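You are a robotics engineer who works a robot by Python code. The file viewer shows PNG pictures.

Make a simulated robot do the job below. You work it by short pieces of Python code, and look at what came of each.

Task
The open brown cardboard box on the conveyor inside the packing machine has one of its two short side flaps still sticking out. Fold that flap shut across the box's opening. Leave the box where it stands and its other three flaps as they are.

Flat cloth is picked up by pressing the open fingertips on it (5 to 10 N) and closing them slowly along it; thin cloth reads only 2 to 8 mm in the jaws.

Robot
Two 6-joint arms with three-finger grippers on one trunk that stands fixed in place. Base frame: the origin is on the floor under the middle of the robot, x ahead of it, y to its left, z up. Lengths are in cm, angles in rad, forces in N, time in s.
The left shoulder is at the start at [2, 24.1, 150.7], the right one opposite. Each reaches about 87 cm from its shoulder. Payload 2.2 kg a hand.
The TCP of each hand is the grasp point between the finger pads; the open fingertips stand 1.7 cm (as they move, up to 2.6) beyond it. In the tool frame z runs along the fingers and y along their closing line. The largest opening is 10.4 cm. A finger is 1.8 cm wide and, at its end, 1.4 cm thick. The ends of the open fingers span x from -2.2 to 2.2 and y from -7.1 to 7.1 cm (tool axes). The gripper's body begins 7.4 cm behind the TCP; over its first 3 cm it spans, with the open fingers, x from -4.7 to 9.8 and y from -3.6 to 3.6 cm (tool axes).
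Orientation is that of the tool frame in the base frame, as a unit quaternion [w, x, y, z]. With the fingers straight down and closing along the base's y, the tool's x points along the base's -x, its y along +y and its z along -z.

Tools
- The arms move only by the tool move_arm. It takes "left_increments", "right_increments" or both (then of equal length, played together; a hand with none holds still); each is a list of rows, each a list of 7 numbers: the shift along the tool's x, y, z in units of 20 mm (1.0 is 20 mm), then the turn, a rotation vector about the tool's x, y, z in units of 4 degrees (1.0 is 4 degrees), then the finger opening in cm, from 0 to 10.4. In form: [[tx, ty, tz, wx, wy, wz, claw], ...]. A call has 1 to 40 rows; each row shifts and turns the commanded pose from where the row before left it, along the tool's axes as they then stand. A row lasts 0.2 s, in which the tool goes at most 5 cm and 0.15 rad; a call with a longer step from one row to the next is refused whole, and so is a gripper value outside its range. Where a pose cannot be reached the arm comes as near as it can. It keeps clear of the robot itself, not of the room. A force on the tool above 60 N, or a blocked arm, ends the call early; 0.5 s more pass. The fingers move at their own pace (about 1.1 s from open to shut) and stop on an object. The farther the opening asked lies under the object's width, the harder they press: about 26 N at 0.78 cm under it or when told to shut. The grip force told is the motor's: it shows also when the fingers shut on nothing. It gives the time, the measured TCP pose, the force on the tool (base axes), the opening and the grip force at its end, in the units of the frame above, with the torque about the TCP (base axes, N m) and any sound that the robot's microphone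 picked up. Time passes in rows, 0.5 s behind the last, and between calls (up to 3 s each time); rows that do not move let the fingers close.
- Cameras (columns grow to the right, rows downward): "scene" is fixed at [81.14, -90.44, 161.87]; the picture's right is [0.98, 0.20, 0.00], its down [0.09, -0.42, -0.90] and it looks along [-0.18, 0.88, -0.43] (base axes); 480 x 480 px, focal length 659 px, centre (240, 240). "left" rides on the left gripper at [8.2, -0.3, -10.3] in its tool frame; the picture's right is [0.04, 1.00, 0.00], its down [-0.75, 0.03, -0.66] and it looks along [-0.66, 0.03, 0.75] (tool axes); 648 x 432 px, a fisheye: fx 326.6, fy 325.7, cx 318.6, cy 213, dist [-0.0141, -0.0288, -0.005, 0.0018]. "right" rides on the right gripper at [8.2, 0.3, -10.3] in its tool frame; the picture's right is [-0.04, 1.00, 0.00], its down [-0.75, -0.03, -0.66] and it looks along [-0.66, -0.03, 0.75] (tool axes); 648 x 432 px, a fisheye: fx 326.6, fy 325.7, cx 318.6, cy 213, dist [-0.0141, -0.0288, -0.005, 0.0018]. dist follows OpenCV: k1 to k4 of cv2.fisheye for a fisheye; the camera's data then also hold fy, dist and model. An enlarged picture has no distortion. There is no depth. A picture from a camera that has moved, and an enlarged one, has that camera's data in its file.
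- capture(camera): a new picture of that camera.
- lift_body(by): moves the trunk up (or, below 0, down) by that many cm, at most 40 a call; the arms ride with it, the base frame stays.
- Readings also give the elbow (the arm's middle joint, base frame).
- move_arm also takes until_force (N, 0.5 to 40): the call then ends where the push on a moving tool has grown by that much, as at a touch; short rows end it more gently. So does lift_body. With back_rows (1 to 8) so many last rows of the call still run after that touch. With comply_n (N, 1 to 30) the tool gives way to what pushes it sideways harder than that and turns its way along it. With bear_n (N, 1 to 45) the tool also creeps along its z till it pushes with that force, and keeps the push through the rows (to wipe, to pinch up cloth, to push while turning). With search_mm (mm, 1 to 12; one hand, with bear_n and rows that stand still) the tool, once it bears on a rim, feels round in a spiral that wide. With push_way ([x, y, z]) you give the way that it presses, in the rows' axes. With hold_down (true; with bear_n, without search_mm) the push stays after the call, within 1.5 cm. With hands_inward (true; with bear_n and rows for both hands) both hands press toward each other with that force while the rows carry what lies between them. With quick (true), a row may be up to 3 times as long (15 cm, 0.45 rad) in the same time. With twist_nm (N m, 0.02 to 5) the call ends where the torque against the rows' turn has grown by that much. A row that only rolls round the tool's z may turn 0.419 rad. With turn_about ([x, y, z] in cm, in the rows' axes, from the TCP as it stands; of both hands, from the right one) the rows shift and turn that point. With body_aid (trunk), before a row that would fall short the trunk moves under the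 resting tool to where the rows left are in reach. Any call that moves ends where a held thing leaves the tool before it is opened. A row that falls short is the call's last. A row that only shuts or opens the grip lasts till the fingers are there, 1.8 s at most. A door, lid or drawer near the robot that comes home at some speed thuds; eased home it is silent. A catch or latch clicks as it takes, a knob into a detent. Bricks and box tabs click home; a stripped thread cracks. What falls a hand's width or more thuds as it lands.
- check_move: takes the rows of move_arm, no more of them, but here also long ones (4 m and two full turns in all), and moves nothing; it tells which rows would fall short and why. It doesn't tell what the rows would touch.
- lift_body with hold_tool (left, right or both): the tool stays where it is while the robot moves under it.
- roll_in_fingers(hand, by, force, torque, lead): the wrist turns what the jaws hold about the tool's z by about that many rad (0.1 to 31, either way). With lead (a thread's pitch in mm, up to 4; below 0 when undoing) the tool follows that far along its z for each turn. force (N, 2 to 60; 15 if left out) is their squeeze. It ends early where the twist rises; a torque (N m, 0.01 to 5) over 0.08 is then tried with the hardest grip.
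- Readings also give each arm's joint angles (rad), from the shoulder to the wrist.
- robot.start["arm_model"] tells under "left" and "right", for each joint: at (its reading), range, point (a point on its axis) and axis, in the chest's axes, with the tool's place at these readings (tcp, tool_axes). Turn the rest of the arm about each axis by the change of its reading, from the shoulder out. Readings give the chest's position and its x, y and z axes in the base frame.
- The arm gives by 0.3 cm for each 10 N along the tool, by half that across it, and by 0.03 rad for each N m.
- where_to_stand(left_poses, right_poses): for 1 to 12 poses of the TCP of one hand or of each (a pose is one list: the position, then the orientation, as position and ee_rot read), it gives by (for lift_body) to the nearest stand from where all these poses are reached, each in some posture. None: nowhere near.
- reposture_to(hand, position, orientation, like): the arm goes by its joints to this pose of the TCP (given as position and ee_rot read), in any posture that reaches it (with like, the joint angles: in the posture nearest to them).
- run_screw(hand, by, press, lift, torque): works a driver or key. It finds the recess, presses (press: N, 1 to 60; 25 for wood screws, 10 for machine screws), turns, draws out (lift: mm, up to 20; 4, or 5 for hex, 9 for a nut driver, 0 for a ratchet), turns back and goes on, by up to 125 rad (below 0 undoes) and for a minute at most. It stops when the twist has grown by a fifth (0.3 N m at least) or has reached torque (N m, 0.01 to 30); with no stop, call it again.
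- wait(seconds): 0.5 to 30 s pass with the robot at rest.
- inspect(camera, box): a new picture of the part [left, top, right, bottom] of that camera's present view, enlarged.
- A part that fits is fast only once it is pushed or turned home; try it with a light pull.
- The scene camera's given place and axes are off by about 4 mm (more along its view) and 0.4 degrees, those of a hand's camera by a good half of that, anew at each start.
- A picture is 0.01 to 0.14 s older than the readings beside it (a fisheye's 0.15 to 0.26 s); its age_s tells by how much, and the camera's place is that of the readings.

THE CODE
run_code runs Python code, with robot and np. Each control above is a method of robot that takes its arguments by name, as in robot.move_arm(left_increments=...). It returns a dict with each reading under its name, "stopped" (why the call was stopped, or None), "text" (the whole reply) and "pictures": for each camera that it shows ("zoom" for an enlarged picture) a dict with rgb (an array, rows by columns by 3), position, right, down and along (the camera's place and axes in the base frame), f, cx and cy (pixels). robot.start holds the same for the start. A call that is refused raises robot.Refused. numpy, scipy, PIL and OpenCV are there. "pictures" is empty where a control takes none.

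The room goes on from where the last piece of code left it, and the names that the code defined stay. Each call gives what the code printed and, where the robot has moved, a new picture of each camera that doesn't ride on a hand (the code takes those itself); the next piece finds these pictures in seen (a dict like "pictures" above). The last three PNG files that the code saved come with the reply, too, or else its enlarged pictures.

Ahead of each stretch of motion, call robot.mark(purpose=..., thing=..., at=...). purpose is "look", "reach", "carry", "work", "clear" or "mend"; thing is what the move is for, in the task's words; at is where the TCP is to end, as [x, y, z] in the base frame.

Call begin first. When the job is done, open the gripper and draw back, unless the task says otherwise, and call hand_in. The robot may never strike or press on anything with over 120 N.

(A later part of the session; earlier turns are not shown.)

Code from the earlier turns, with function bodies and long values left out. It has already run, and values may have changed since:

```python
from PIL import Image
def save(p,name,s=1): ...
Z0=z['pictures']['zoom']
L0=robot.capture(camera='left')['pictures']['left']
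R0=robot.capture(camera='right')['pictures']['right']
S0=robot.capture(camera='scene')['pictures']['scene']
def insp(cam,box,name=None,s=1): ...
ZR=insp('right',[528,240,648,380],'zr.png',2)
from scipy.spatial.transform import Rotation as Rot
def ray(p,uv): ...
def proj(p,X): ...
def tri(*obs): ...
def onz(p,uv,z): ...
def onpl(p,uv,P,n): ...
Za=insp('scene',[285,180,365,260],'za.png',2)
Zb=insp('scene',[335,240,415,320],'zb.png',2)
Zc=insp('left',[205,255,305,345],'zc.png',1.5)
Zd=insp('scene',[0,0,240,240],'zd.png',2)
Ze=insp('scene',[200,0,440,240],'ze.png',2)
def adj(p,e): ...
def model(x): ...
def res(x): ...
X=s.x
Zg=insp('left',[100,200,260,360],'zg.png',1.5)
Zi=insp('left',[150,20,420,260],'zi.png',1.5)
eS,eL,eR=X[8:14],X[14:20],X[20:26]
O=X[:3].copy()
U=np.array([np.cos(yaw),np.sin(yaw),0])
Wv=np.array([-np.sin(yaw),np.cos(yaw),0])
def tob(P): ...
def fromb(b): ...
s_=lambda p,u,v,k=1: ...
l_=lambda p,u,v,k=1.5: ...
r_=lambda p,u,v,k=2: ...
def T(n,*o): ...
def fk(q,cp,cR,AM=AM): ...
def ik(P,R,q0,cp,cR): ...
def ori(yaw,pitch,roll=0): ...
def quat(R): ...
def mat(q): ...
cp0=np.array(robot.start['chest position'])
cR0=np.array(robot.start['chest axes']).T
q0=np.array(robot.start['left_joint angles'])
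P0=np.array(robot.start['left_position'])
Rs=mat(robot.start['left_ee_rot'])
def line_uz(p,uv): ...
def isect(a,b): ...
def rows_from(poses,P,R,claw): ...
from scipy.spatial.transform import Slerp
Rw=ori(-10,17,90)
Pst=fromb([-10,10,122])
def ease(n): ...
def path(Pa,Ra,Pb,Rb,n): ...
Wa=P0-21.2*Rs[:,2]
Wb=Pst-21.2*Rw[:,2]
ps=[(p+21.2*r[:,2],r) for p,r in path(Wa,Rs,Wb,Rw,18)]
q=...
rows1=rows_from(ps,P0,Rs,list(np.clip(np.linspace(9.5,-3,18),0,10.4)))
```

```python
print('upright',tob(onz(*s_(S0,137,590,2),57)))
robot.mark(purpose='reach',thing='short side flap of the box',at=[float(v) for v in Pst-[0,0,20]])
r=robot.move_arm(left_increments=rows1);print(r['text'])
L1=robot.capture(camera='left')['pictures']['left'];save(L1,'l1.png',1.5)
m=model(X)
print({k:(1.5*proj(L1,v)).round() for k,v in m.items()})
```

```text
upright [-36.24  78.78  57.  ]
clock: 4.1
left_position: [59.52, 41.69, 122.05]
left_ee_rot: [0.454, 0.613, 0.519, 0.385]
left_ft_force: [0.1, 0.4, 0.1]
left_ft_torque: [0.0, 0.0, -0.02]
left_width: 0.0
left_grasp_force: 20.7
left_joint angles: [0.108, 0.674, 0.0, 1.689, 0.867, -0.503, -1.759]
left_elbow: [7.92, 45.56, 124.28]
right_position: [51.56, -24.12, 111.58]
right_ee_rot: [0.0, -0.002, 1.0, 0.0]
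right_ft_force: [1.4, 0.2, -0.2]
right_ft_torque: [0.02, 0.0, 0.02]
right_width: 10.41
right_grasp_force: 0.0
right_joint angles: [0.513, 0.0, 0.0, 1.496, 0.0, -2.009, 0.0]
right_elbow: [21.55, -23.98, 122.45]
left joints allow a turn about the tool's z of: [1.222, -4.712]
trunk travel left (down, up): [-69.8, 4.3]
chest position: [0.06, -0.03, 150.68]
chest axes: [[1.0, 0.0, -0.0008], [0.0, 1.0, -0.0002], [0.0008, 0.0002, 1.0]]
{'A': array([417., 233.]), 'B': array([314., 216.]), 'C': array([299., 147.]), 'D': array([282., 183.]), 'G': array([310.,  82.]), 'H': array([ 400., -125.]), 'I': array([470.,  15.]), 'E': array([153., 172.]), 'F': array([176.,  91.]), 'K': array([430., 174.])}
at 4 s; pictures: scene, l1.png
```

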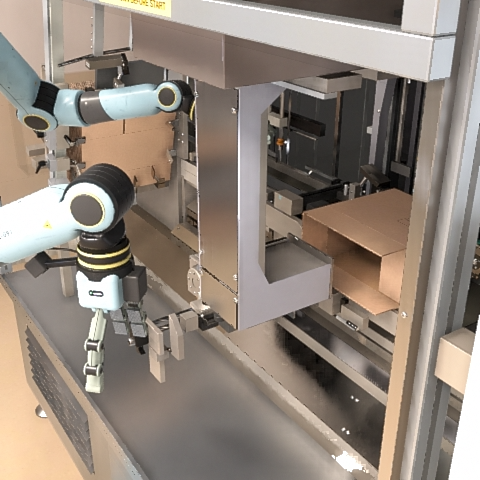

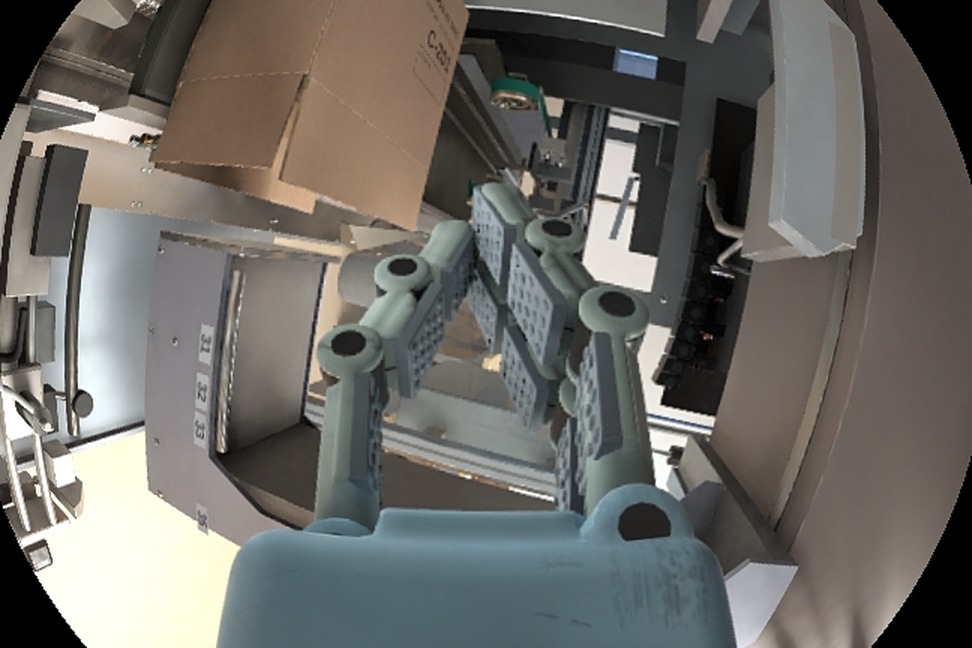

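```python
def pose(r):return np.array(r['left_position']),mat(r['left_ee_rot'])
P1,R1=pose(r)
def totool(p,uv,x,P,R):return R.T@(onpl(p,uv,P+x*R[:,0],R[:,0])-P)
for nm,uv,x in[('tip2 pad',(476,186),2.2),('tip2',(492,182),2.2),('tip2 out',(515,190),2.2),('kn2a',(578,230),2.3),('kn2b',(646,308),2.4),('kn2b c',(614,304),2.4),('thumb tip',(460,221),0.9),('thumb out',(437,228),0.9),('th kn a',(375,270),1.0),('th kn b',(319,346),1.1)]:
    print(nm,totool(L1,np.array(uv)/1.5,x,P1,R1))
Zo=insp('left',[70,30,230,160],'zo.png',1.5)
Zp=insp('left',[230,100,450,300],'zp.png',1.5)
T('black blk',l_(L1,85,149),l_(Zi,462,838))
T('pusher far bot',l_(L1,161,232),l_(Zg,698,326))
T('pusher far top',l_(L1,243,249),s_(Za,52,630,2))
```

```text
tip2 pad [ 2.2  -0.16  2.34]
tip2 [2.2  0.3  2.65]
tip2 out [2.2  0.94 2.18]
kn2a [ 2.3   2.36 -0.1 ]
kn2b [ 2.4   3.24 -3.19]
kn2b c [ 2.4   2.58 -3.1 ]
thumb tip [ 0.9  -0.6   2.55]
thumb out [ 0.9  -1.26  2.09]
th kn a [ 1.   -2.7  -0.26]
th kn b [ 1.1  -3.45 -3.21]
2.10 times; it has an f, cx and cy of its own {'position': array([ 50.96,  51.48, 124.75]), 'right': array([ 0.29, -0.01,  0.96]), 'down': array([-0.74, -0.64,  0.22]), 'along': array([ 0.61, -0.77, -0.19]), 'f': 685.5, 'cx': 840.5, 'cy': 691.9, 'age_s': 0.209} (648, 648, 3)
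2.68 times; it has an f, cx and cy of its own {'position': array([ 50.96,  51.48, 124.75]), 'right': array([ 0.29, -0.01,  0.96]), 'down': array([-0.74, -0.64,  0.22]), 'along': array([ 0.61, -0.77, -0.19]), 'f': 875.3, 'cx': 255.2, 'cy': 365.5, 'age_s': 0.209} (648, 648, 3)
black blk [66.74 40.61 90.02] box [-5.54  4.27 90.02] [0.23, 0.23]
pusher far bot [67.2  32.67 95.15] box [-10.65  -1.81  95.15] [0.06, 0.06]
pusher far top [ 66.84  32.91 104.23] box [-10.75  -1.39 104.23] [0.11, 0.11]
at 4 s; pictures: zo.png, zp.png
```

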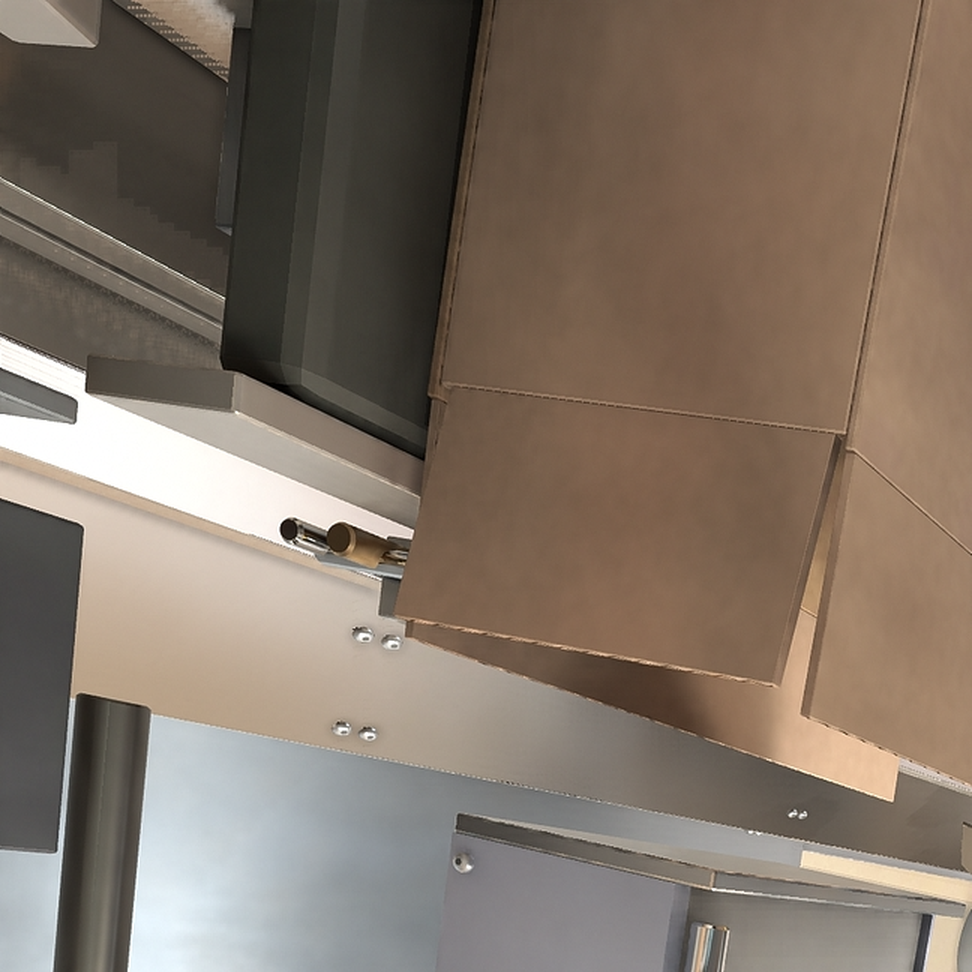

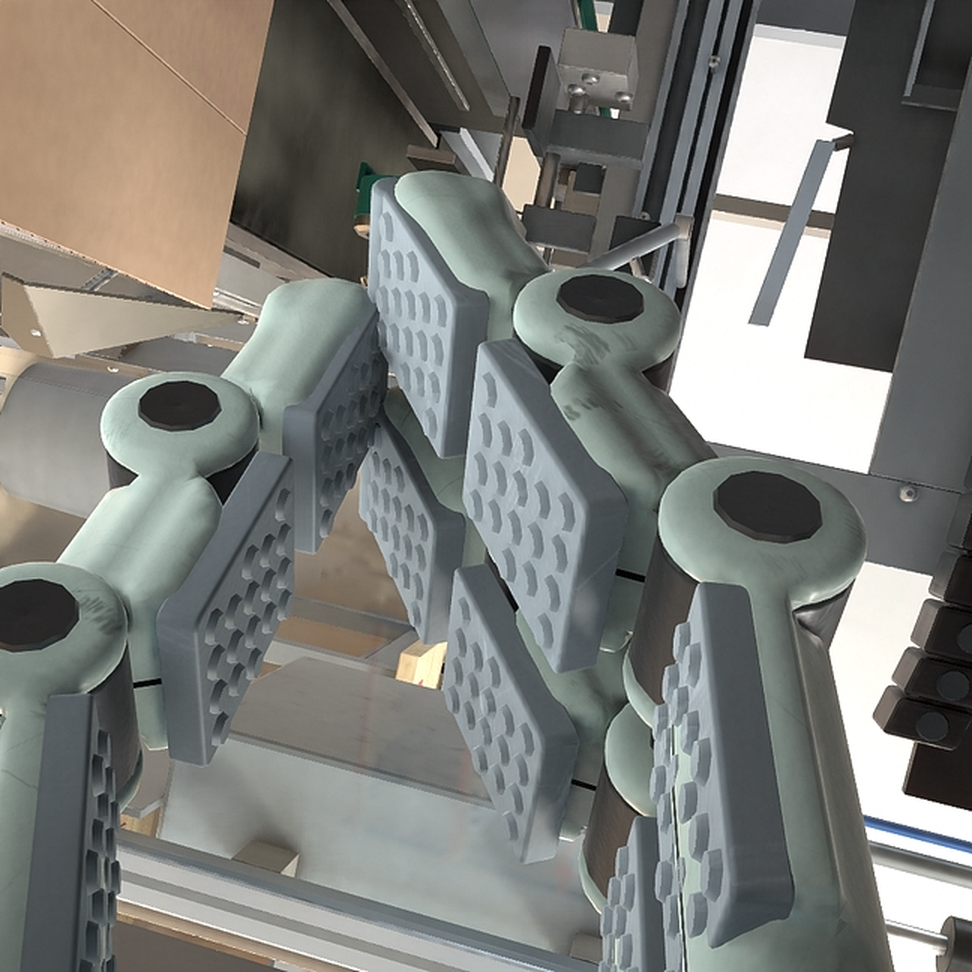

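```python
r=robot.lift_body(by=-20);print(r['text'])
P2,R2=pose(r);print(tob(P2),R2)
L2=robot.capture(camera='left')['pictures']['left'];save(L2,'l2.png',1.5)
print({k:(1.5*proj(L2,v)).round() for k,v in m.items()})
Zq=insp('left',[170,0,450,240],'zq.png',1.5)
```

```text
clock: 7.1
left_position: [59.46, 41.68, 102.16]
left_ee_rot: [0.456, 0.617, 0.516, 0.382]
left_ft_force: [-0.5, -0.2, 0.4]
left_ft_torque: [-0.01, -0.03, 0.01]
left_width: 0.0
left_grasp_force: 20.9
left_joint angles: [0.11, 0.693, 0.0, 1.702, 0.888, -0.494, -1.761]
left_elbow: [8.05, 45.98, 104.58]
right_position: [51.57, -24.07, 91.39]
right_ee_rot: [0.0, -0.002, 1.0, 0.0]
right_ft_force: [0.8, 0.1, -0.1]
right_ft_torque: [0.03, -0.01, -0.01]
right_width: 10.41
right_grasp_force: 0.1
right_joint angles: [0.513, 0.0, 0.0, 1.515, 0.0, -2.009, 0.0]
right_elbow: [21.36, -24.09, 101.79]
trunk travel left (down, up): [-49.8, 24.3]
chest position: [0.52, -0.01, 130.76]
chest axes: [[0.9998, 0.0, -0.0201], [0.0, 1.0, 0.0], [0.0201, 0.0, 0.9998]]
[-10.09  10.05 102.16] [[ 0.18  0.29  0.94]
 [ 0.98 -0.05 -0.17]
 [ 0.    0.96 -0.29]]
{'A': array([613., 272.]), 'B': array([486., 245.]), 'C': array([490., 168.]), 'D': array([644., 247.]), 'G': array([664., 123.]), 'H': array([ 674., -112.]), 'I': array([649.,  37.]), 'E': array([390., 199.]), 'F': array([417.,  87.]), 'K': array([625., 208.])}
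1.76 times; it has an f, cx and cy of its own {'position': array([ 51.17,  51.7 , 104.94]), 'right': array([ 0.29, -0.01,  0.96]), 'down': array([-0.74, -0.64,  0.22]), 'along': array([ 0.6 , -0.77, -0.2 ]), 'f': 574.0, 'cx': 348.1, 'cy': 548.3, 'age_s': 0.208} (648, 648, 3)
at 7 s; pictures: scene, l2.png, zq.png
```

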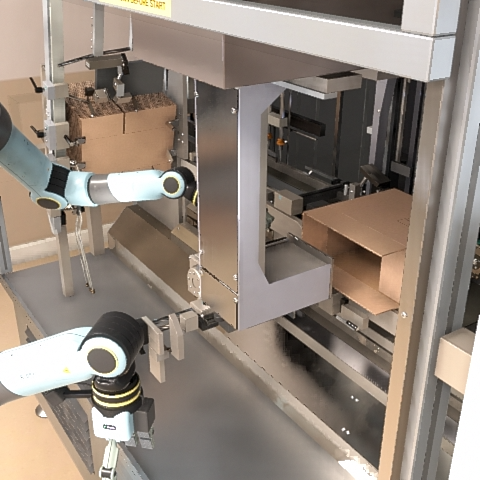

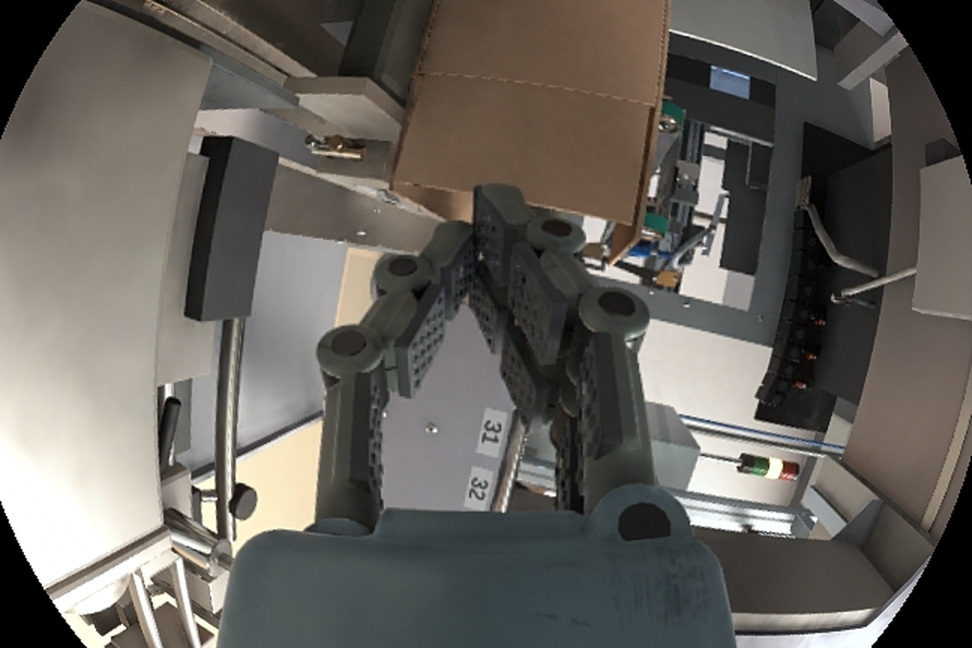

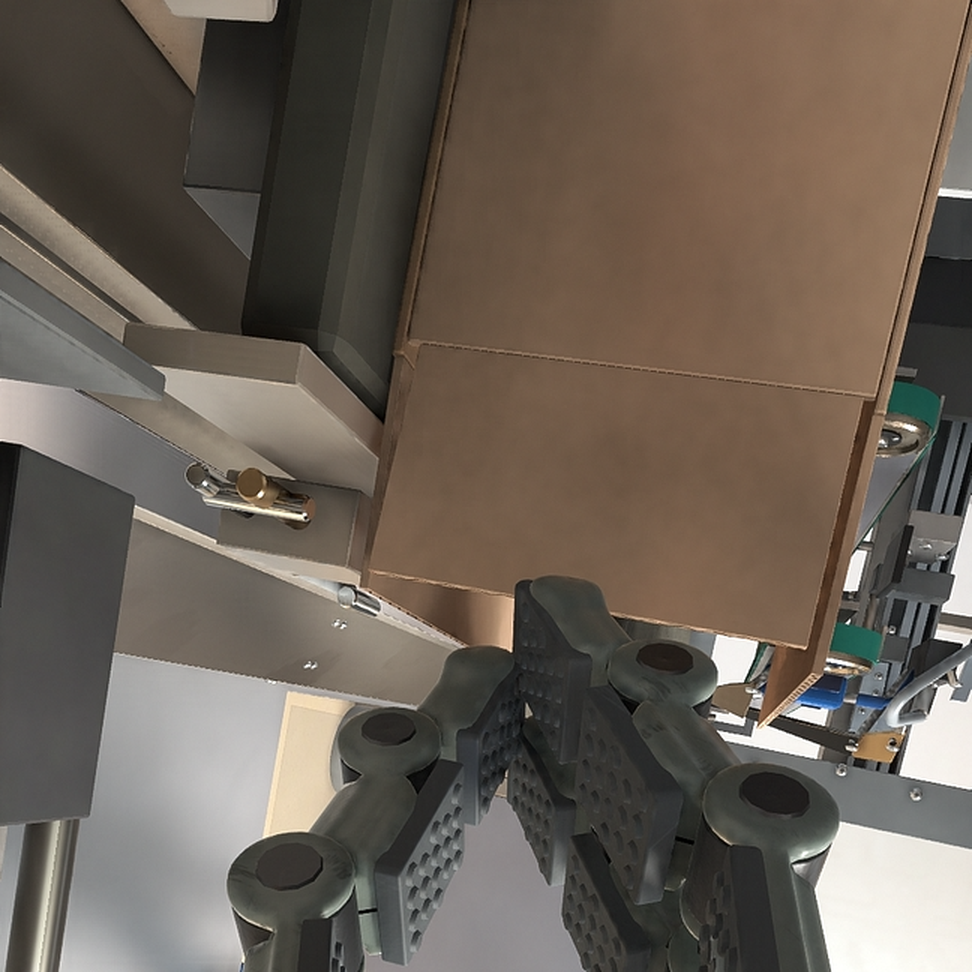

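```python
fb=T('free bottom',l_(Zq,373,570),l_(Zo,396,615),l_(Zc,373,200))
ft=T('free top',l_(Zq,807,646),l_(Zo,773,682))
hb=T('hinge bottom',l_(Zq,420,344),l_(Zo,452,386),l_(Zc,652,392))
ht=T('hinge top',l_(Zq,864,398),l_(Zo,836,433))
T('top flap corner',l_(Zq,822,674),l_(Zo,811,716),s_(Za,219,383,2))
T('top flap near corner',l_(Zq,765,725),s_(Zb,562,188,2))
T('bottom flap corner',l_(Zq,360,586),l_(Zo,405,636),l_(Zc,331,182))
T('brass',l_(Zq,250,484),l_(Zo,339,538),l_(Zc,453,72))
```

```text
free bottom [69.38 37.68 94.8 ] box [-5.63  0.34 94.8 ] [0.12, 0.08, 0.11]
free top [ 69.24  37.83 106.56] box [ -5.63   0.54 106.56] [0.05, 0.05]
hinge bottom [74.47 41.59 94.67] box [ 0.75 -0.32 94.67] [0.1, 0.03, 0.07]
hinge top [ 74.31  41.65 106.59] box [  0.68  -0.17 106.59] [0.05, 0.05]
top flap corner [ 69.13  37.08 107.23] box [ -6.22   0.07 107.23] [0.17, 0.14, 0.12]
top flap near corner [ 85.43  20.22 107.11] box [ -5.95 -23.38 107.11] [0.04, 0.04]
bottom flap corner [69.63 36.88 94.2 ] box [-5.99 -0.42 94.2 ] [0.09, 0.09, 0.1]
brass [72.67 37.62 89.28] box [-3.27 -1.97 89.28] [0.08, 0.09, 0.13]
at 7 s; pictures: none, as the robot has not moved
```

```python
Hh=np.array([0.5,-0.3]);ZT=99.8
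def foldpose(th,rr,side,yw,gap=0.0):
    t=np.radians(th);R=ori(yw,17,90)
    d=np.array([R[:,2]@U,R[:,2]@Wv]);d/=np.linalg.norm(d);n=np.array([-d[1],d[0]])
    c=Hh+rr*np.array([-np.cos(t),-np.sin(t)])+(0.15+gap)*np.array([-np.sin(t),np.cos(t)])
    c=c-side*2.15*n-2.6*d
    return np.r_[c,ZT,yw]
def topose(k):return fromb(k[:3]),ori(k[3],17,90)
def grid(x,y,z):return np.array(np.meshgrid(np.linspace(*x,7),np.linspace(*y,7),np.linspace(*z,9))).reshape(3,-1).T
HP=np.vstack([grid((-2.2,2.2),(-1.3,1.3),(1,2.5)),grid((-2.4,2.4),(-2.6,2.6),(-1.5,1)),grid((-2.4,2.4),(-3.5,3.5),(-7.4,-1.5)),grid((-2.9,2.9),(-3.6,3.6),(-18,-7.4)),grid((-4.7,-2.9),(-2.5,2.5),(-12.5,-7.4)),grid((-3.6,3.6),(-2.5,2.5),(-18,-12)),grid((3,10.3),(-1.8,1.8),(-13,-9))])
OB={'pusher':([-32,-15.6,95],[-10.65,-1.4,104.3]),'top':([-6.2,-24,106.8],[20,0.1,107.3]),'bottom':([-6.2,-24,94],[20,0,94.7]),'wall':([0.5,-0.5,94],[20,-0.15,107]),'blk':([3.1,17,90],[7,26,101.9])}
def clear(P,R):
    W=HP@R.T+P;B=np.c_[(W-O)@U,(W-O)@Wv,W[:,2]]
    return {k:round(float(np.linalg.norm(np.maximum(0,np.maximum(np.array(a)-B,B-np.array(b))),axis=1).min()),1) for k,(a,b) in OB.items()}
K=[foldpose(-6,5.2,-1,-15,1.2),foldpose(-6,5.3,-1,-16),foldpose(10,6.1,-1,-18),foldpose(28,3.2,1,-20),foldpose(48,3.9,1,-20),foldpose(70,4.2,1,-20),foldpose(90,4.3,1,-19),foldpose(100,4.4,1,-17),foldpose(110,4.5,1,-14),foldpose(120,4.8,1,-8)]
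for k in K:print(k,clear(*topose(k)))
print(robot.check_move(left_increments=rows_from([topose(k) for k in K],P2,R2,0))['text'])
```

```text
[ -4.06   4.93  99.8  -15.  ] {'pusher': 6.5, 'top': 5.1, 'bottom': 3.7, 'wall': 4.0, 'blk': 3.0}
[ -4.23   3.74  99.8  -16.  ] {'pusher': 5.7, 'top': 4.3, 'bottom': 3.2, 'wall': 3.0, 'blk': 3.0}
[ -4.89   2.1   99.8  -18.  ] {'pusher': 4.3, 'top': 3.6, 'bottom': 2.5, 'wall': 2.3, 'blk': 3.9}
[ -5.48  -0.31  99.8  -20.  ] {'pusher': 2.7, 'top': 3.0, 'bottom': 2.3, 'wall': 3.1, 'blk': 5.1}
[ -5.31  -1.74  99.8  -20.  ] {'pusher': 2.2, 'top': 2.6, 'bottom': 2.2, 'wall': 3.3, 'blk': 5.6}
[ -4.17  -2.84  99.8  -20.  ] {'pusher': 2.1, 'top': 2.2, 'bottom': 2.2, 'wall': 2.8, 'blk': 5.3}
[ -2.76  -3.29  99.8  -19.  ] {'pusher': 1.7, 'top': 1.9, 'bottom': 2.2, 'wall': 1.8, 'blk': 4.9}
[ -2.04  -3.46  99.8  -17.  ] {'pusher': 1.8, 'top': 1.6, 'bottom': 2.2, 'wall': 1.3, 'blk': 4.9}
[ -1.31  -3.55  99.8  -14.  ] {'pusher': 2.0, 'top': 1.4, 'bottom': 2.2, 'wall': 0.8, 'blk': 4.9}
[-0.53 -3.84 99.8  -8.  ] {'pusher': 1.7, 'top': 1.2, 'bottom': 2.2, 'wall': 0.5, 'blk': 5.7}
every row is in reach
at 7 s; pictures: scene
```

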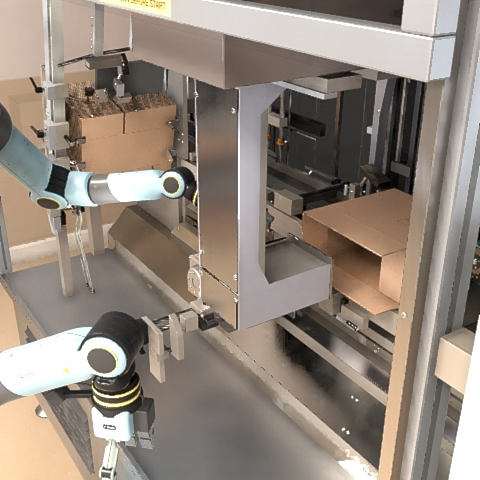

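```python
from scipy.interpolate import CubicSpline
def spline(keys,step):
    keys=np.array(keys);s=np.r_[0,np.cumsum(np.linalg.norm(np.diff(keys[:,:3],axis=0),axis=1))]
    cs=CubicSpline(s,keys,bc_type='natural');n=int(np.ceil(s[-1]/step))
    return cs(np.arange(1,n+1)/n*s[-1])
k0=np.r_[tob(P2),-10]
ks=spline([k0,[-5.8,7.0,100.4,-13],K[0]],1.4)
robot.mark(purpose='reach',thing='short side flap of the box',at=[float(v) for v in topose(K[0])[0]])
r=robot.move_arm(left_increments=rows_from([topose(k) for k in ks],*topose(k0),0));print(r['stopped'],tob(r['left_position']),r['left_ft_force'])
if r['stopped'] is None and np.linalg.norm(tob(r['left_position'])-K[0][:3])<0.5:
    ks=spline(K[:5],0.45)
    robot.mark(purpose='work',thing='short side flap of the box',at=[float(v) for v in topose(K[4])[0]])
    r=robot.move_arm(left_increments=rows_from([topose(k) for k in ks],*topose(K[0]),0),until_force=8);print(r['text'],tob(r['left_position']))
L3=robot.capture(camera='left')['pictures']['left'];save(L3,'l3.png',1.5)
Za3=insp('scene',[285,180,365,260],'za3.png',2)
```

```text
None [-3.89  5.   99.73] [0.1, -0.1, 0.2]
clock: 13.1
left_position: [71.04, 36.37, 99.82]
left_ee_rot: [0.489, 0.659, 0.46, 0.339]
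left_ft_force: [-0.2, 0.9, 0.2]
left_ft_torque: [0.0, 0.01, -0.02]
left_width: 0.0
left_grasp_force: 20.7
left_joint angles: [0.536, 0.4, 0.0, 1.159, 1.215, -0.663, -2.477]
left_elbow: [20.6, 37.68, 104.72]
right_position: [51.61, -24.06, 91.35]
right_ee_rot: [0.0, -0.002, 1.0, 0.0]
right_ft_force: [0.3, 0.0, -0.2]
right_ft_torque: [0.01, 0.02, -0.04]
right_width: 10.41
right_grasp_force: 0.0
right_joint angles: [0.515, 0.0, 0.0, 1.513, 0.0, -2.009, 0.0]
right_elbow: [21.36, -24.09, 101.79]
left joints allow a turn about the tool's z of: [0.524, -5.411]
trunk travel left (down, up): [-49.8, 24.3]
chest position: [0.55, 0.0, 130.75]
chest axes: [[0.9998, 0.0, -0.0204], [0.0, 1.0, -0.0001], [0.0204, 0.0001, 0.9998]] [-5.32 -1.76 99.82]
6.00 times; it has an f, cx and cy of its own {'position': array([ 81.14, -90.44, 161.87]), 'right': array([0.98, 0.2 , 0.  ]), 'down': array([ 0.09, -0.42, -0.9 ]), 'along': array([-0.18,  0.88, -0.43]), 'f': 3956.4, 'cx': -270.0, 'cy': 360.0, 'age_s': 0.04} (480, 480, 3)
at 13 s; pictures: scene, l3.png, za3.png
```

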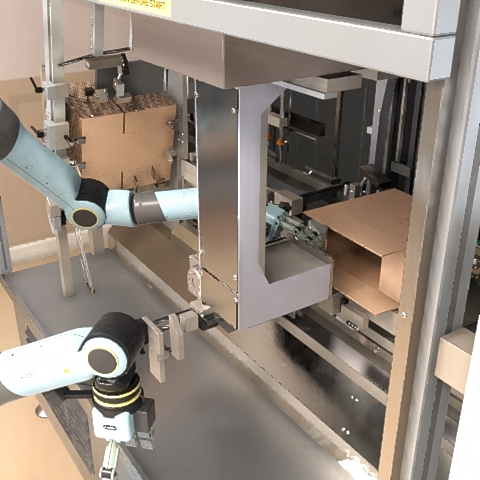

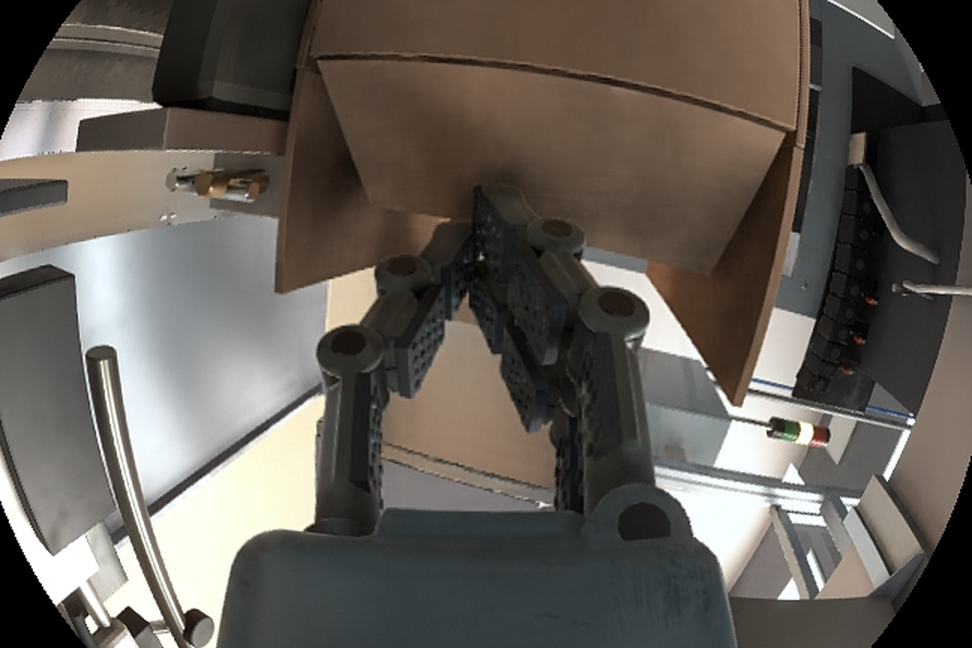

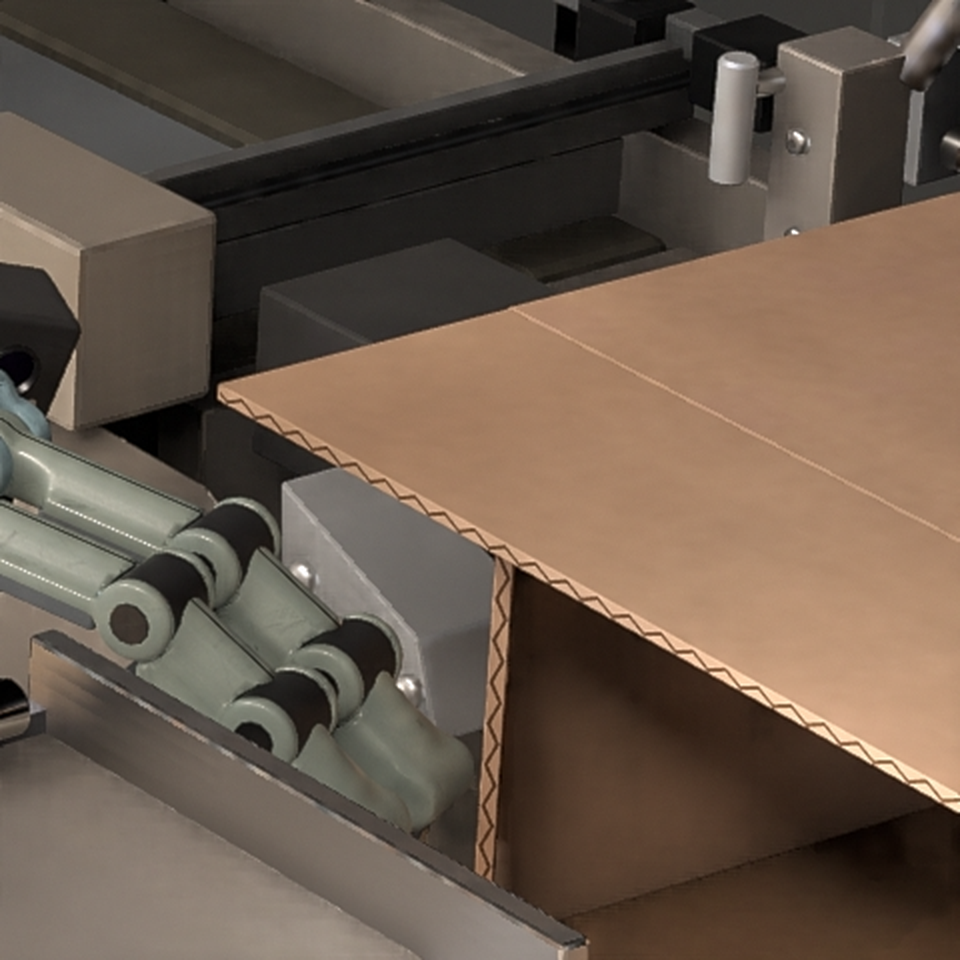

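```python
def ang_hand(p,uv,z):
    b=tob(onz(*l_(p,*uv),z));return b,np.degrees(np.arctan2(-(b[1]-Hh[1]),-(b[0]-Hh[0])))
print(ang_hand(L3,(369,205),94.75),ang_hand(L3,(711,274),106.58),'hinge',ang_hand(L3,(318,60),94.75)[0],ang_hand(L3,(783,133),106.58)[0])
Ke=foldpose(93,4.35,1,-18.5)
ks=spline([K[4],K[5],Ke],0.4)
robot.mark(purpose='work',thing='short side flap of the box',at=[float(v) for v in topose(Ke)[0]])
r=robot.move_arm(left_increments=rows_from([topose(k) for k in ks],*topose(K[4]),0),until_force=6);print(r['text'],tob(r['left_position']),Ke)
L4=robot.capture(camera='left')['pictures']['left'];save(L4,'l4.png',1.5)
Za4=insp('scene',[295,200,410,315],'za4.png',2)
```

```text
(array([-3.55, -4.75, 94.75]), np.float64(47.742564373773334)) (array([ -3.5 ,  -4.85, 106.58]), np.float64(48.683366899366305)) hinge [ 0.56 -0.12 94.75] [  0.61  -0.34 106.58]
clock: 15.3
left_position: [74.24, 37.17, 99.64]
left_ee_rot: [0.485, 0.652, 0.469, 0.345]
left_ft_force: [-1.1, 0.3, 0.1]
left_ft_torque: [0.0, -0.02, -0.01]
left_width: 0.0
left_grasp_force: 21.7
left_joint angles: [0.656, 0.367, 0.0, 0.972, 1.248, -0.639, -2.581]
left_elbow: [23.96, 36.47, 106.88]
right_position: [51.61, -24.07, 91.35]
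right_ee_rot: [0.0, -0.002, 1.0, 0.0]
right_ft_force: [0.2, 0.1, 0.2]
right_ft_torque: [-0.01, 0.0, -0.01]
right_width: 10.41
right_grasp_force: 0.1
right_joint angles: [0.515, 0.0, 0.0, 1.513, 0.0, -2.009, 0.0]
right_elbow: [21.36, -24.09, 101.79]
left joints allow a turn about the tool's z of: [0.349, -5.585]
trunk travel left (down, up): [-49.8, 24.3]
chest position: [0.56, -0.01, 130.75]
chest axes: [[0.9998, 0.0, -0.0205], [0.0, 1.0, 0.0], [0.0205, 0.0, 0.9998]]
heard: thud [-2.44 -3.37 99.64] [ -2.54  -3.37  99.8  -18.5 ]
4.17 times; it has an f, cx and cy of its own {'position': array([ 81.14, -90.44, 161.87]), 'right': array([0.98, 0.2 , 0.  ]), 'down': array([ 0.09, -0.42, -0.9 ]), 'along': array([-0.18,  0.88, -0.43]), 'f': 2752.3, 'cx': -229.6, 'cy': 167.0, 'age_s': 0.016} (480, 480, 3)
at 15 s; pictures: scene, l4.png, za4.png
```

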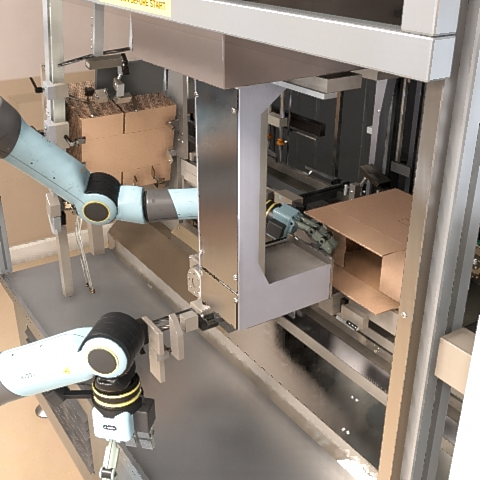

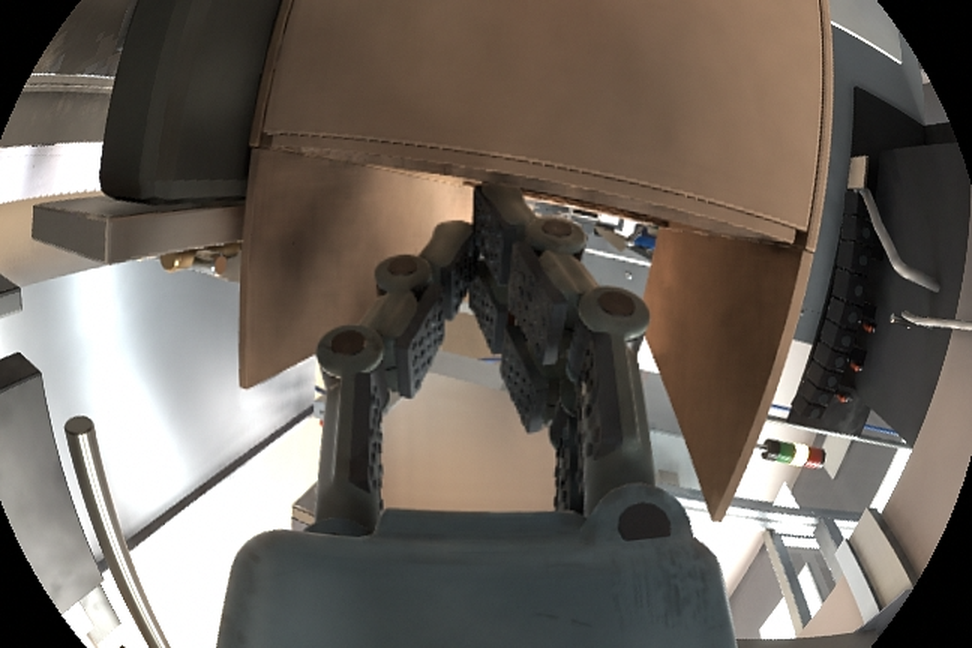

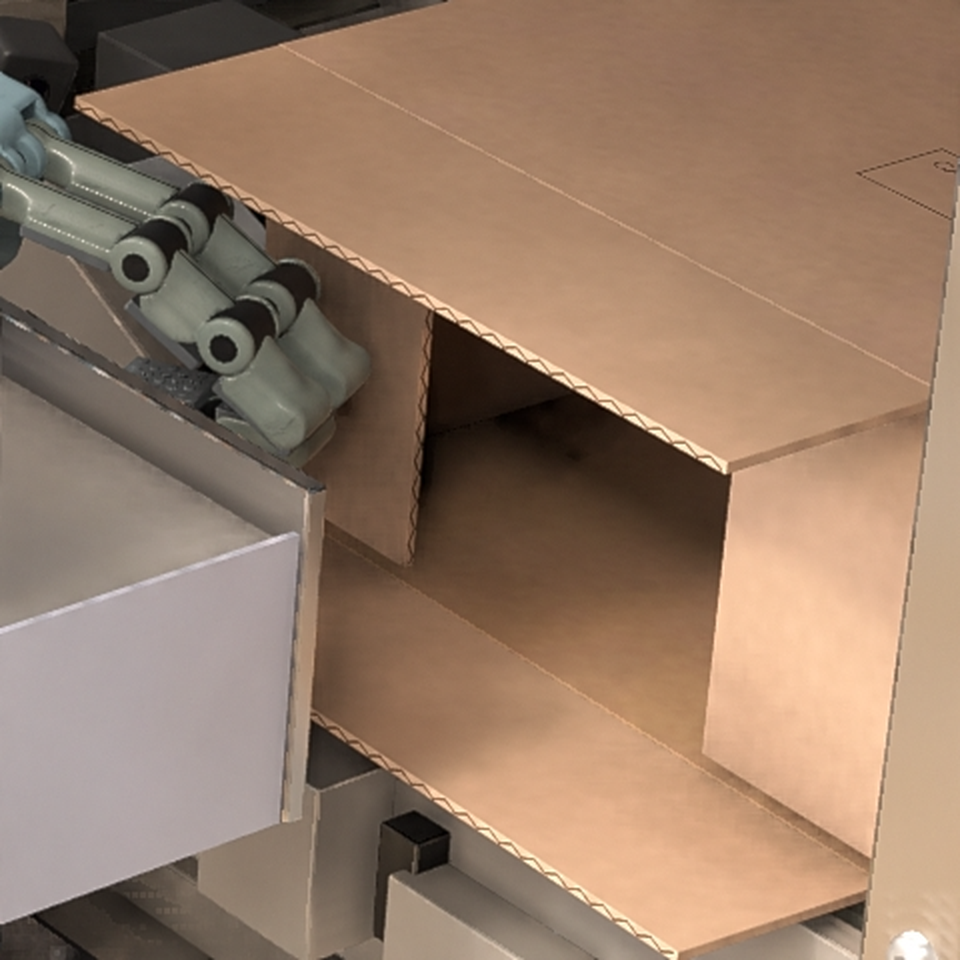

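```python
Kc=np.array([-11.0,10.5,103.0,-12]);Km=np.array([-4.6,-0.2,100.0,-17.5])
ks=spline([Ke,Km],0.8)
print([min(clear(*topose(k)).values()) for k in spline([Ke,Km,[-7.4,4.4,100.7,-15],Kc],1.2)])
robot.mark(purpose='clear',thing='short side flap of the box',at=[float(v) for v in topose(Kc)[0]])
r=robot.move_arm(left_increments=rows_from([topose(k) for k in ks],*topose(Ke),0));print(r['text'],tob(r['left_position']))
L5=robot.capture(camera='left')['pictures']['left'];save(L5,'l5.png',1.5)
Za5=insp('scene',[295,200,410,315],'za5.png',2)
```

```text
[1.7, 1.8, 2.1, 2.3, 2.9, 3.4, 3.4, 3.7, 4.1, 4.8, 5.6, 6.5, 7.4, 8.4]
clock: 16.8
left_position: [70.61, 38.05, 99.91]
left_ee_rot: [0.482, 0.648, 0.476, 0.349]
left_ft_force: [-0.2, -0.5, 0.1]
left_ft_torque: [0.0, 0.01, -0.01]
left_width: 0.0
left_grasp_force: 21.1
left_joint angles: [0.511, 0.424, 0.0, 1.192, 1.182, -0.634, -2.409]
left_elbow: [20.11, 38.37, 104.28]
right_position: [51.62, -24.08, 91.35]
right_ee_rot: [0.0, -0.002, 1.0, 0.0]
right_ft_force: [-0.8, 0.1, 0.0]
right_ft_torque: [-0.01, 0.02, 0.02]
right_width: 10.41
right_grasp_force: 0.1
right_joint angles: [0.515, 0.0, 0.0, 1.513, 0.0, -2.009, 0.0]
right_elbow: [21.36, -24.09, 101.79]
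left joints allow a turn about the tool's z of: [0.524, -5.411]
trunk travel left (down, up): [-49.8, 24.3]
chest position: [0.57, -0.01, 130.75]
chest axes: [[0.9998, 0.0, -0.0205], [0.0, 1.0, 0.0], [0.0205, 0.0, 0.9998]] [-4.48 -0.24 99.91]
4.17 times; it has an f, cx and cy of its own {'position': array([ 81.14, -90.44, 161.87]), 'right': array([0.98, 0.2 , 0.  ]), 'down': array([ 0.09, -0.42, -0.9 ]), 'along': array([-0.18,  0.88, -0.43]), 'f': 2752.3, 'cx': -229.6, 'cy': 167.0, 'age_s': 0.028} (480, 480, 3)
at 17 s; pictures: scene, l5.png, za5.png
```

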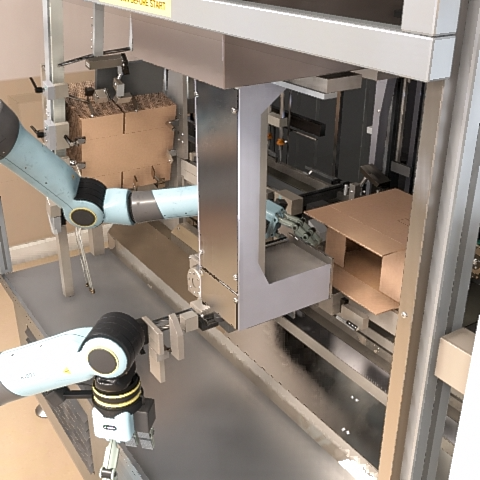

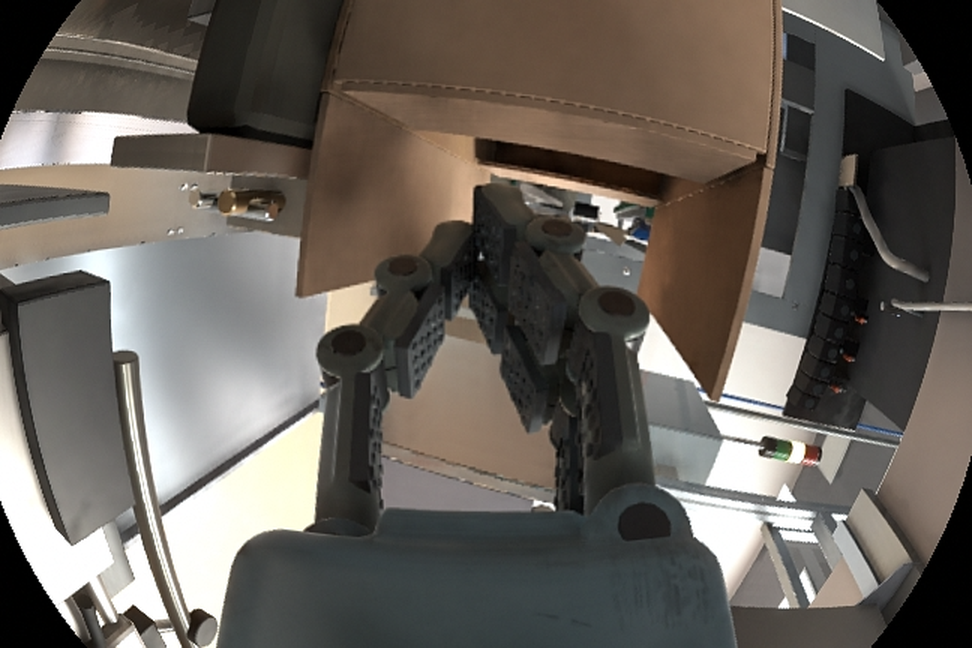

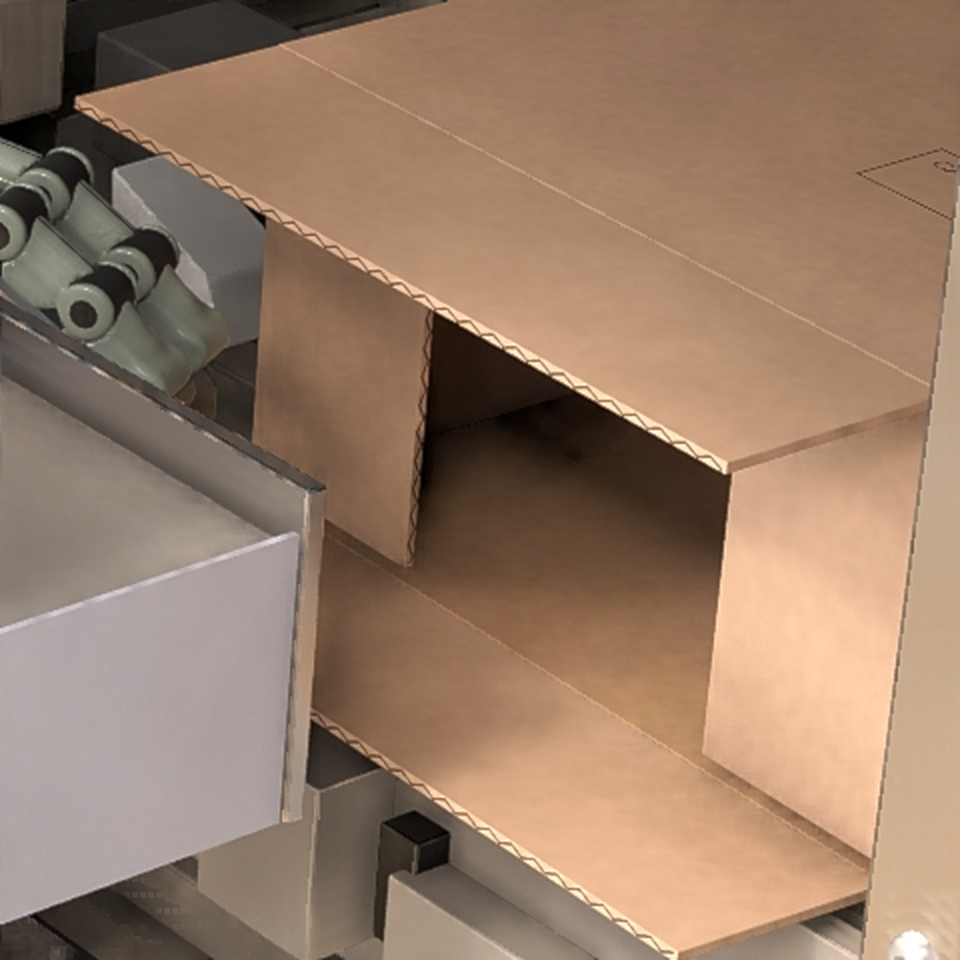

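```python
print(ang_hand(L5,(412,129),94.75),ang_hand(L5,(697,181),106.58))
Kc=np.array([-13.0,14.0,106.0,-12])
ks=spline([Km,[-7.4,4.4,100.7,-15.5],[-10.2,9.2,103.0,-13.5],Kc],1.4)
cl=[0 if k[1]<7 else min(10.4,(k[1]-7)*2.4) for k in ks];print(ks,cl)
rows=rows_from([topose(k) for k in ks],*topose(Km),cl)
c=robot.check_move(left_increments=rows)['text'];print(c)
if 'every row' in c:
    robot.mark(purpose='clear',thing='short side flap of the box',at=[float(v) for v in topose(Kc)[0]])
    r=robot.move_arm(left_increments=rows);print(r['text'],tob(r['left_position']))
L6=robot.capture(camera='left')['pictures']['left'];save(L6,'l6.png',1.5)
Z6=insp('scene',[270,160,430,320])
Image.fromarray(np.hstack([Z0['rgb'],Z6['rgb']]).astype(np.uint8)).resize((1440,720),Image.LANCZOS).save('cmp.png')
```

```text
(array([ 0.65, -6.09, 94.75]), np.float64(91.53104405217042)) (array([  1.03,  -8.41, 106.58]), np.float64(93.77028267702546))
[[ -5.32   0.97 100.1  -16.99]
 [ -6.03   2.13 100.23 -16.49]
 [ -6.73   3.29 100.43 -15.98]
 [ -7.42   4.43 100.71 -15.49]
 [ -8.08   5.55 101.1  -15.  ]
 [ -8.72   6.65 101.59 -14.52]
 [ -9.35   7.73 102.16 -14.07]
 [ -9.97   8.8  102.76 -13.65]
 [-10.58   9.86 103.39 -13.27]
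 [-11.19  10.9  104.04 -12.92]
 [-11.79  11.94 104.69 -12.6 ]
 [-12.4   12.97 105.34 -12.29]
 [-13.    14.   106.   -12.  ]] [0, 0, 0, 0, 0, 0, np.float64(1.7553273353397343), np.float64(4.32029202379359), np.float64(6.854262093608814), np.float64(9.362886913761994), 10.4, 10.4, 10.4]
every row is in reach
clock: 19.8
left_position: [54.79, 42.61, 105.81]
left_ee_rot: [0.464, 0.625, 0.504, 0.374]
left_ft_force: [-0.9, -1.2, 0.0]
left_ft_torque: [-0.02, -0.01, -0.01]
left_width: 10.37
left_grasp_force: 0.1
left_joint angles: [-0.084, 0.986, 0.0, 1.888, 0.845, -0.37, -1.428]
left_elbow: [3.46, 52.58, 111.44]
right_position: [51.6, -24.08, 91.36]
right_ee_rot: [0.0, -0.002, 1.0, 0.0]
right_ft_force: [-0.2, 0.2, 0.3]
right_ft_torque: [0.03, 0.02, 0.02]
right_width: 10.41
right_grasp_force: 0.0
right_joint angles: [0.515, 0.0, 0.0, 1.513, 0.0, -2.009, 0.0]
right_elbow: [21.36, -24.09, 101.79]
left joints allow a turn about the tool's z of: [1.571, -4.363]
trunk travel left (down, up): [-49.8, 24.3]
chest position: [0.55, 0.0, 130.75]
chest axes: [[0.9998, -0.0001, -0.0204], [0.0001, 1.0, -0.0001], [0.0204, 0.0001, 0.9998]] [-12.85  13.93 105.81]
3.00 times; it has an f, cx and cy of its own {'position': array([ 81.14, -90.44, 161.87]), 'right': array([0.98, 0.2 , 0.  ]), 'down': array([ 0.09, -0.42, -0.9 ]), 'along': array([-0.18,  0.88, -0.43]), 'f': 1978.2, 'cx': -90.0, 'cy': 240.0, 'age_s': 0.041} (480, 480, 3)
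at 20 s; pictures: scene, l6.png, cmp.png
```

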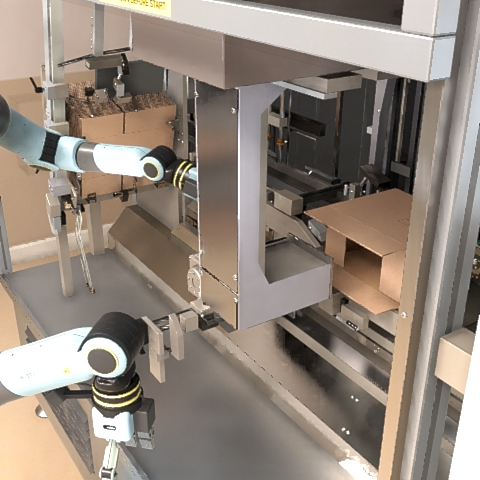

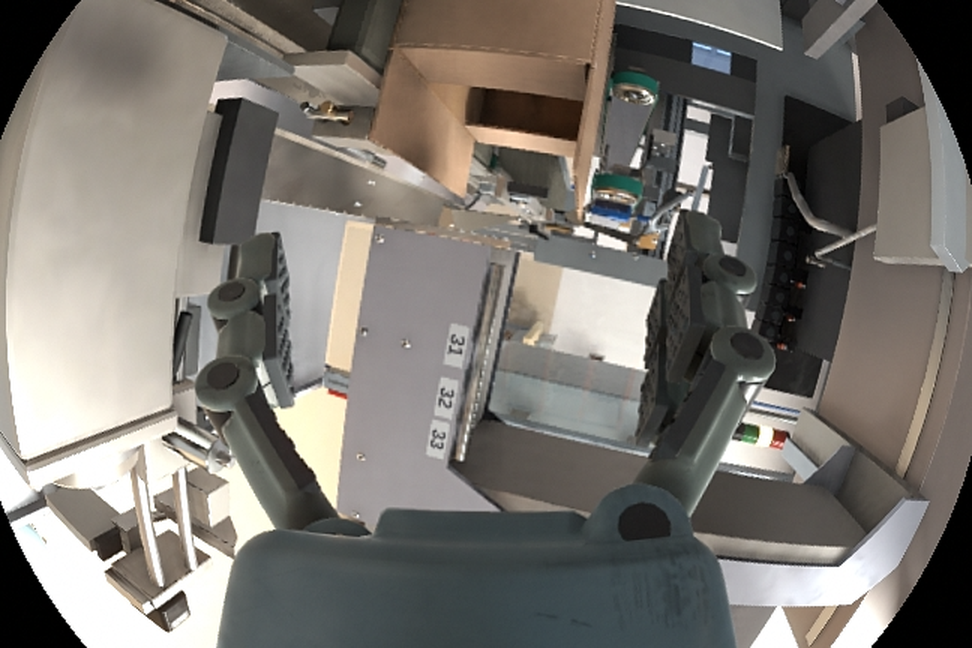

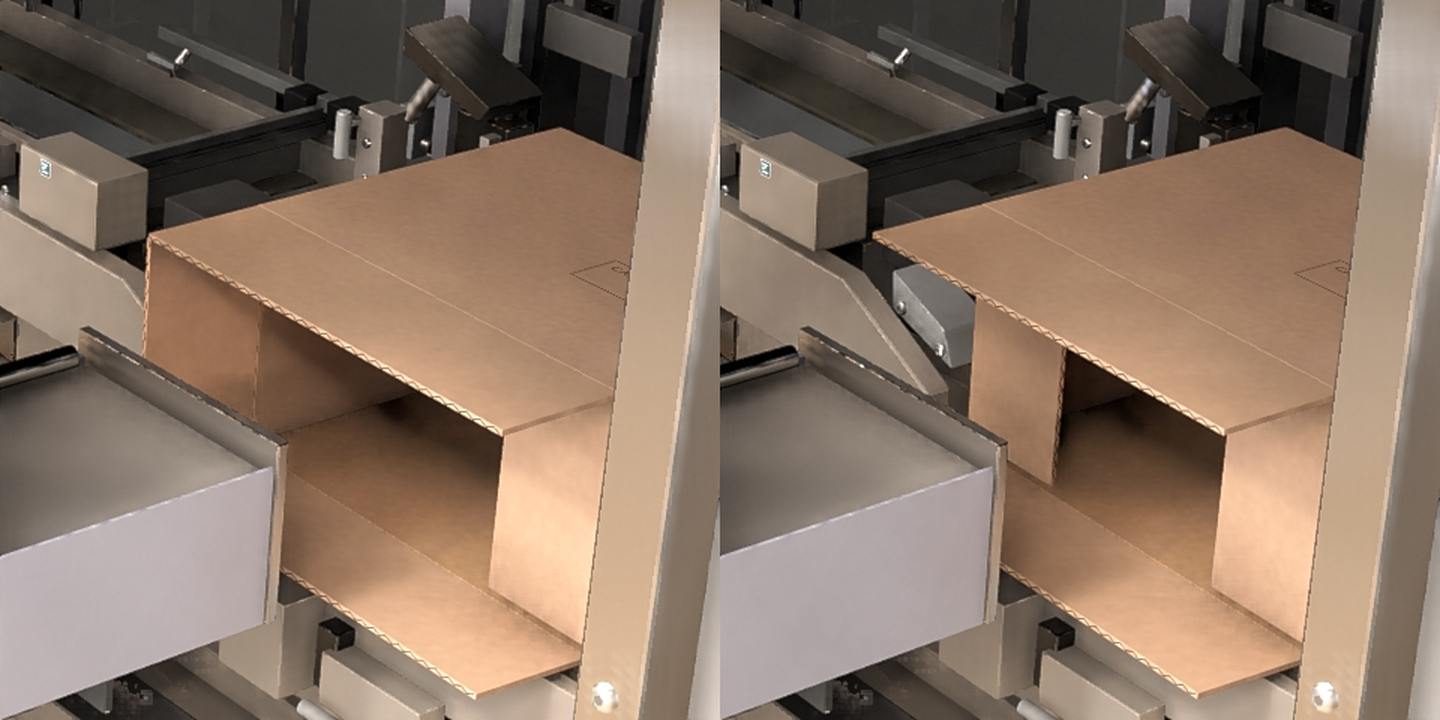

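Request:
hand_in()

```text
Handed in.
```

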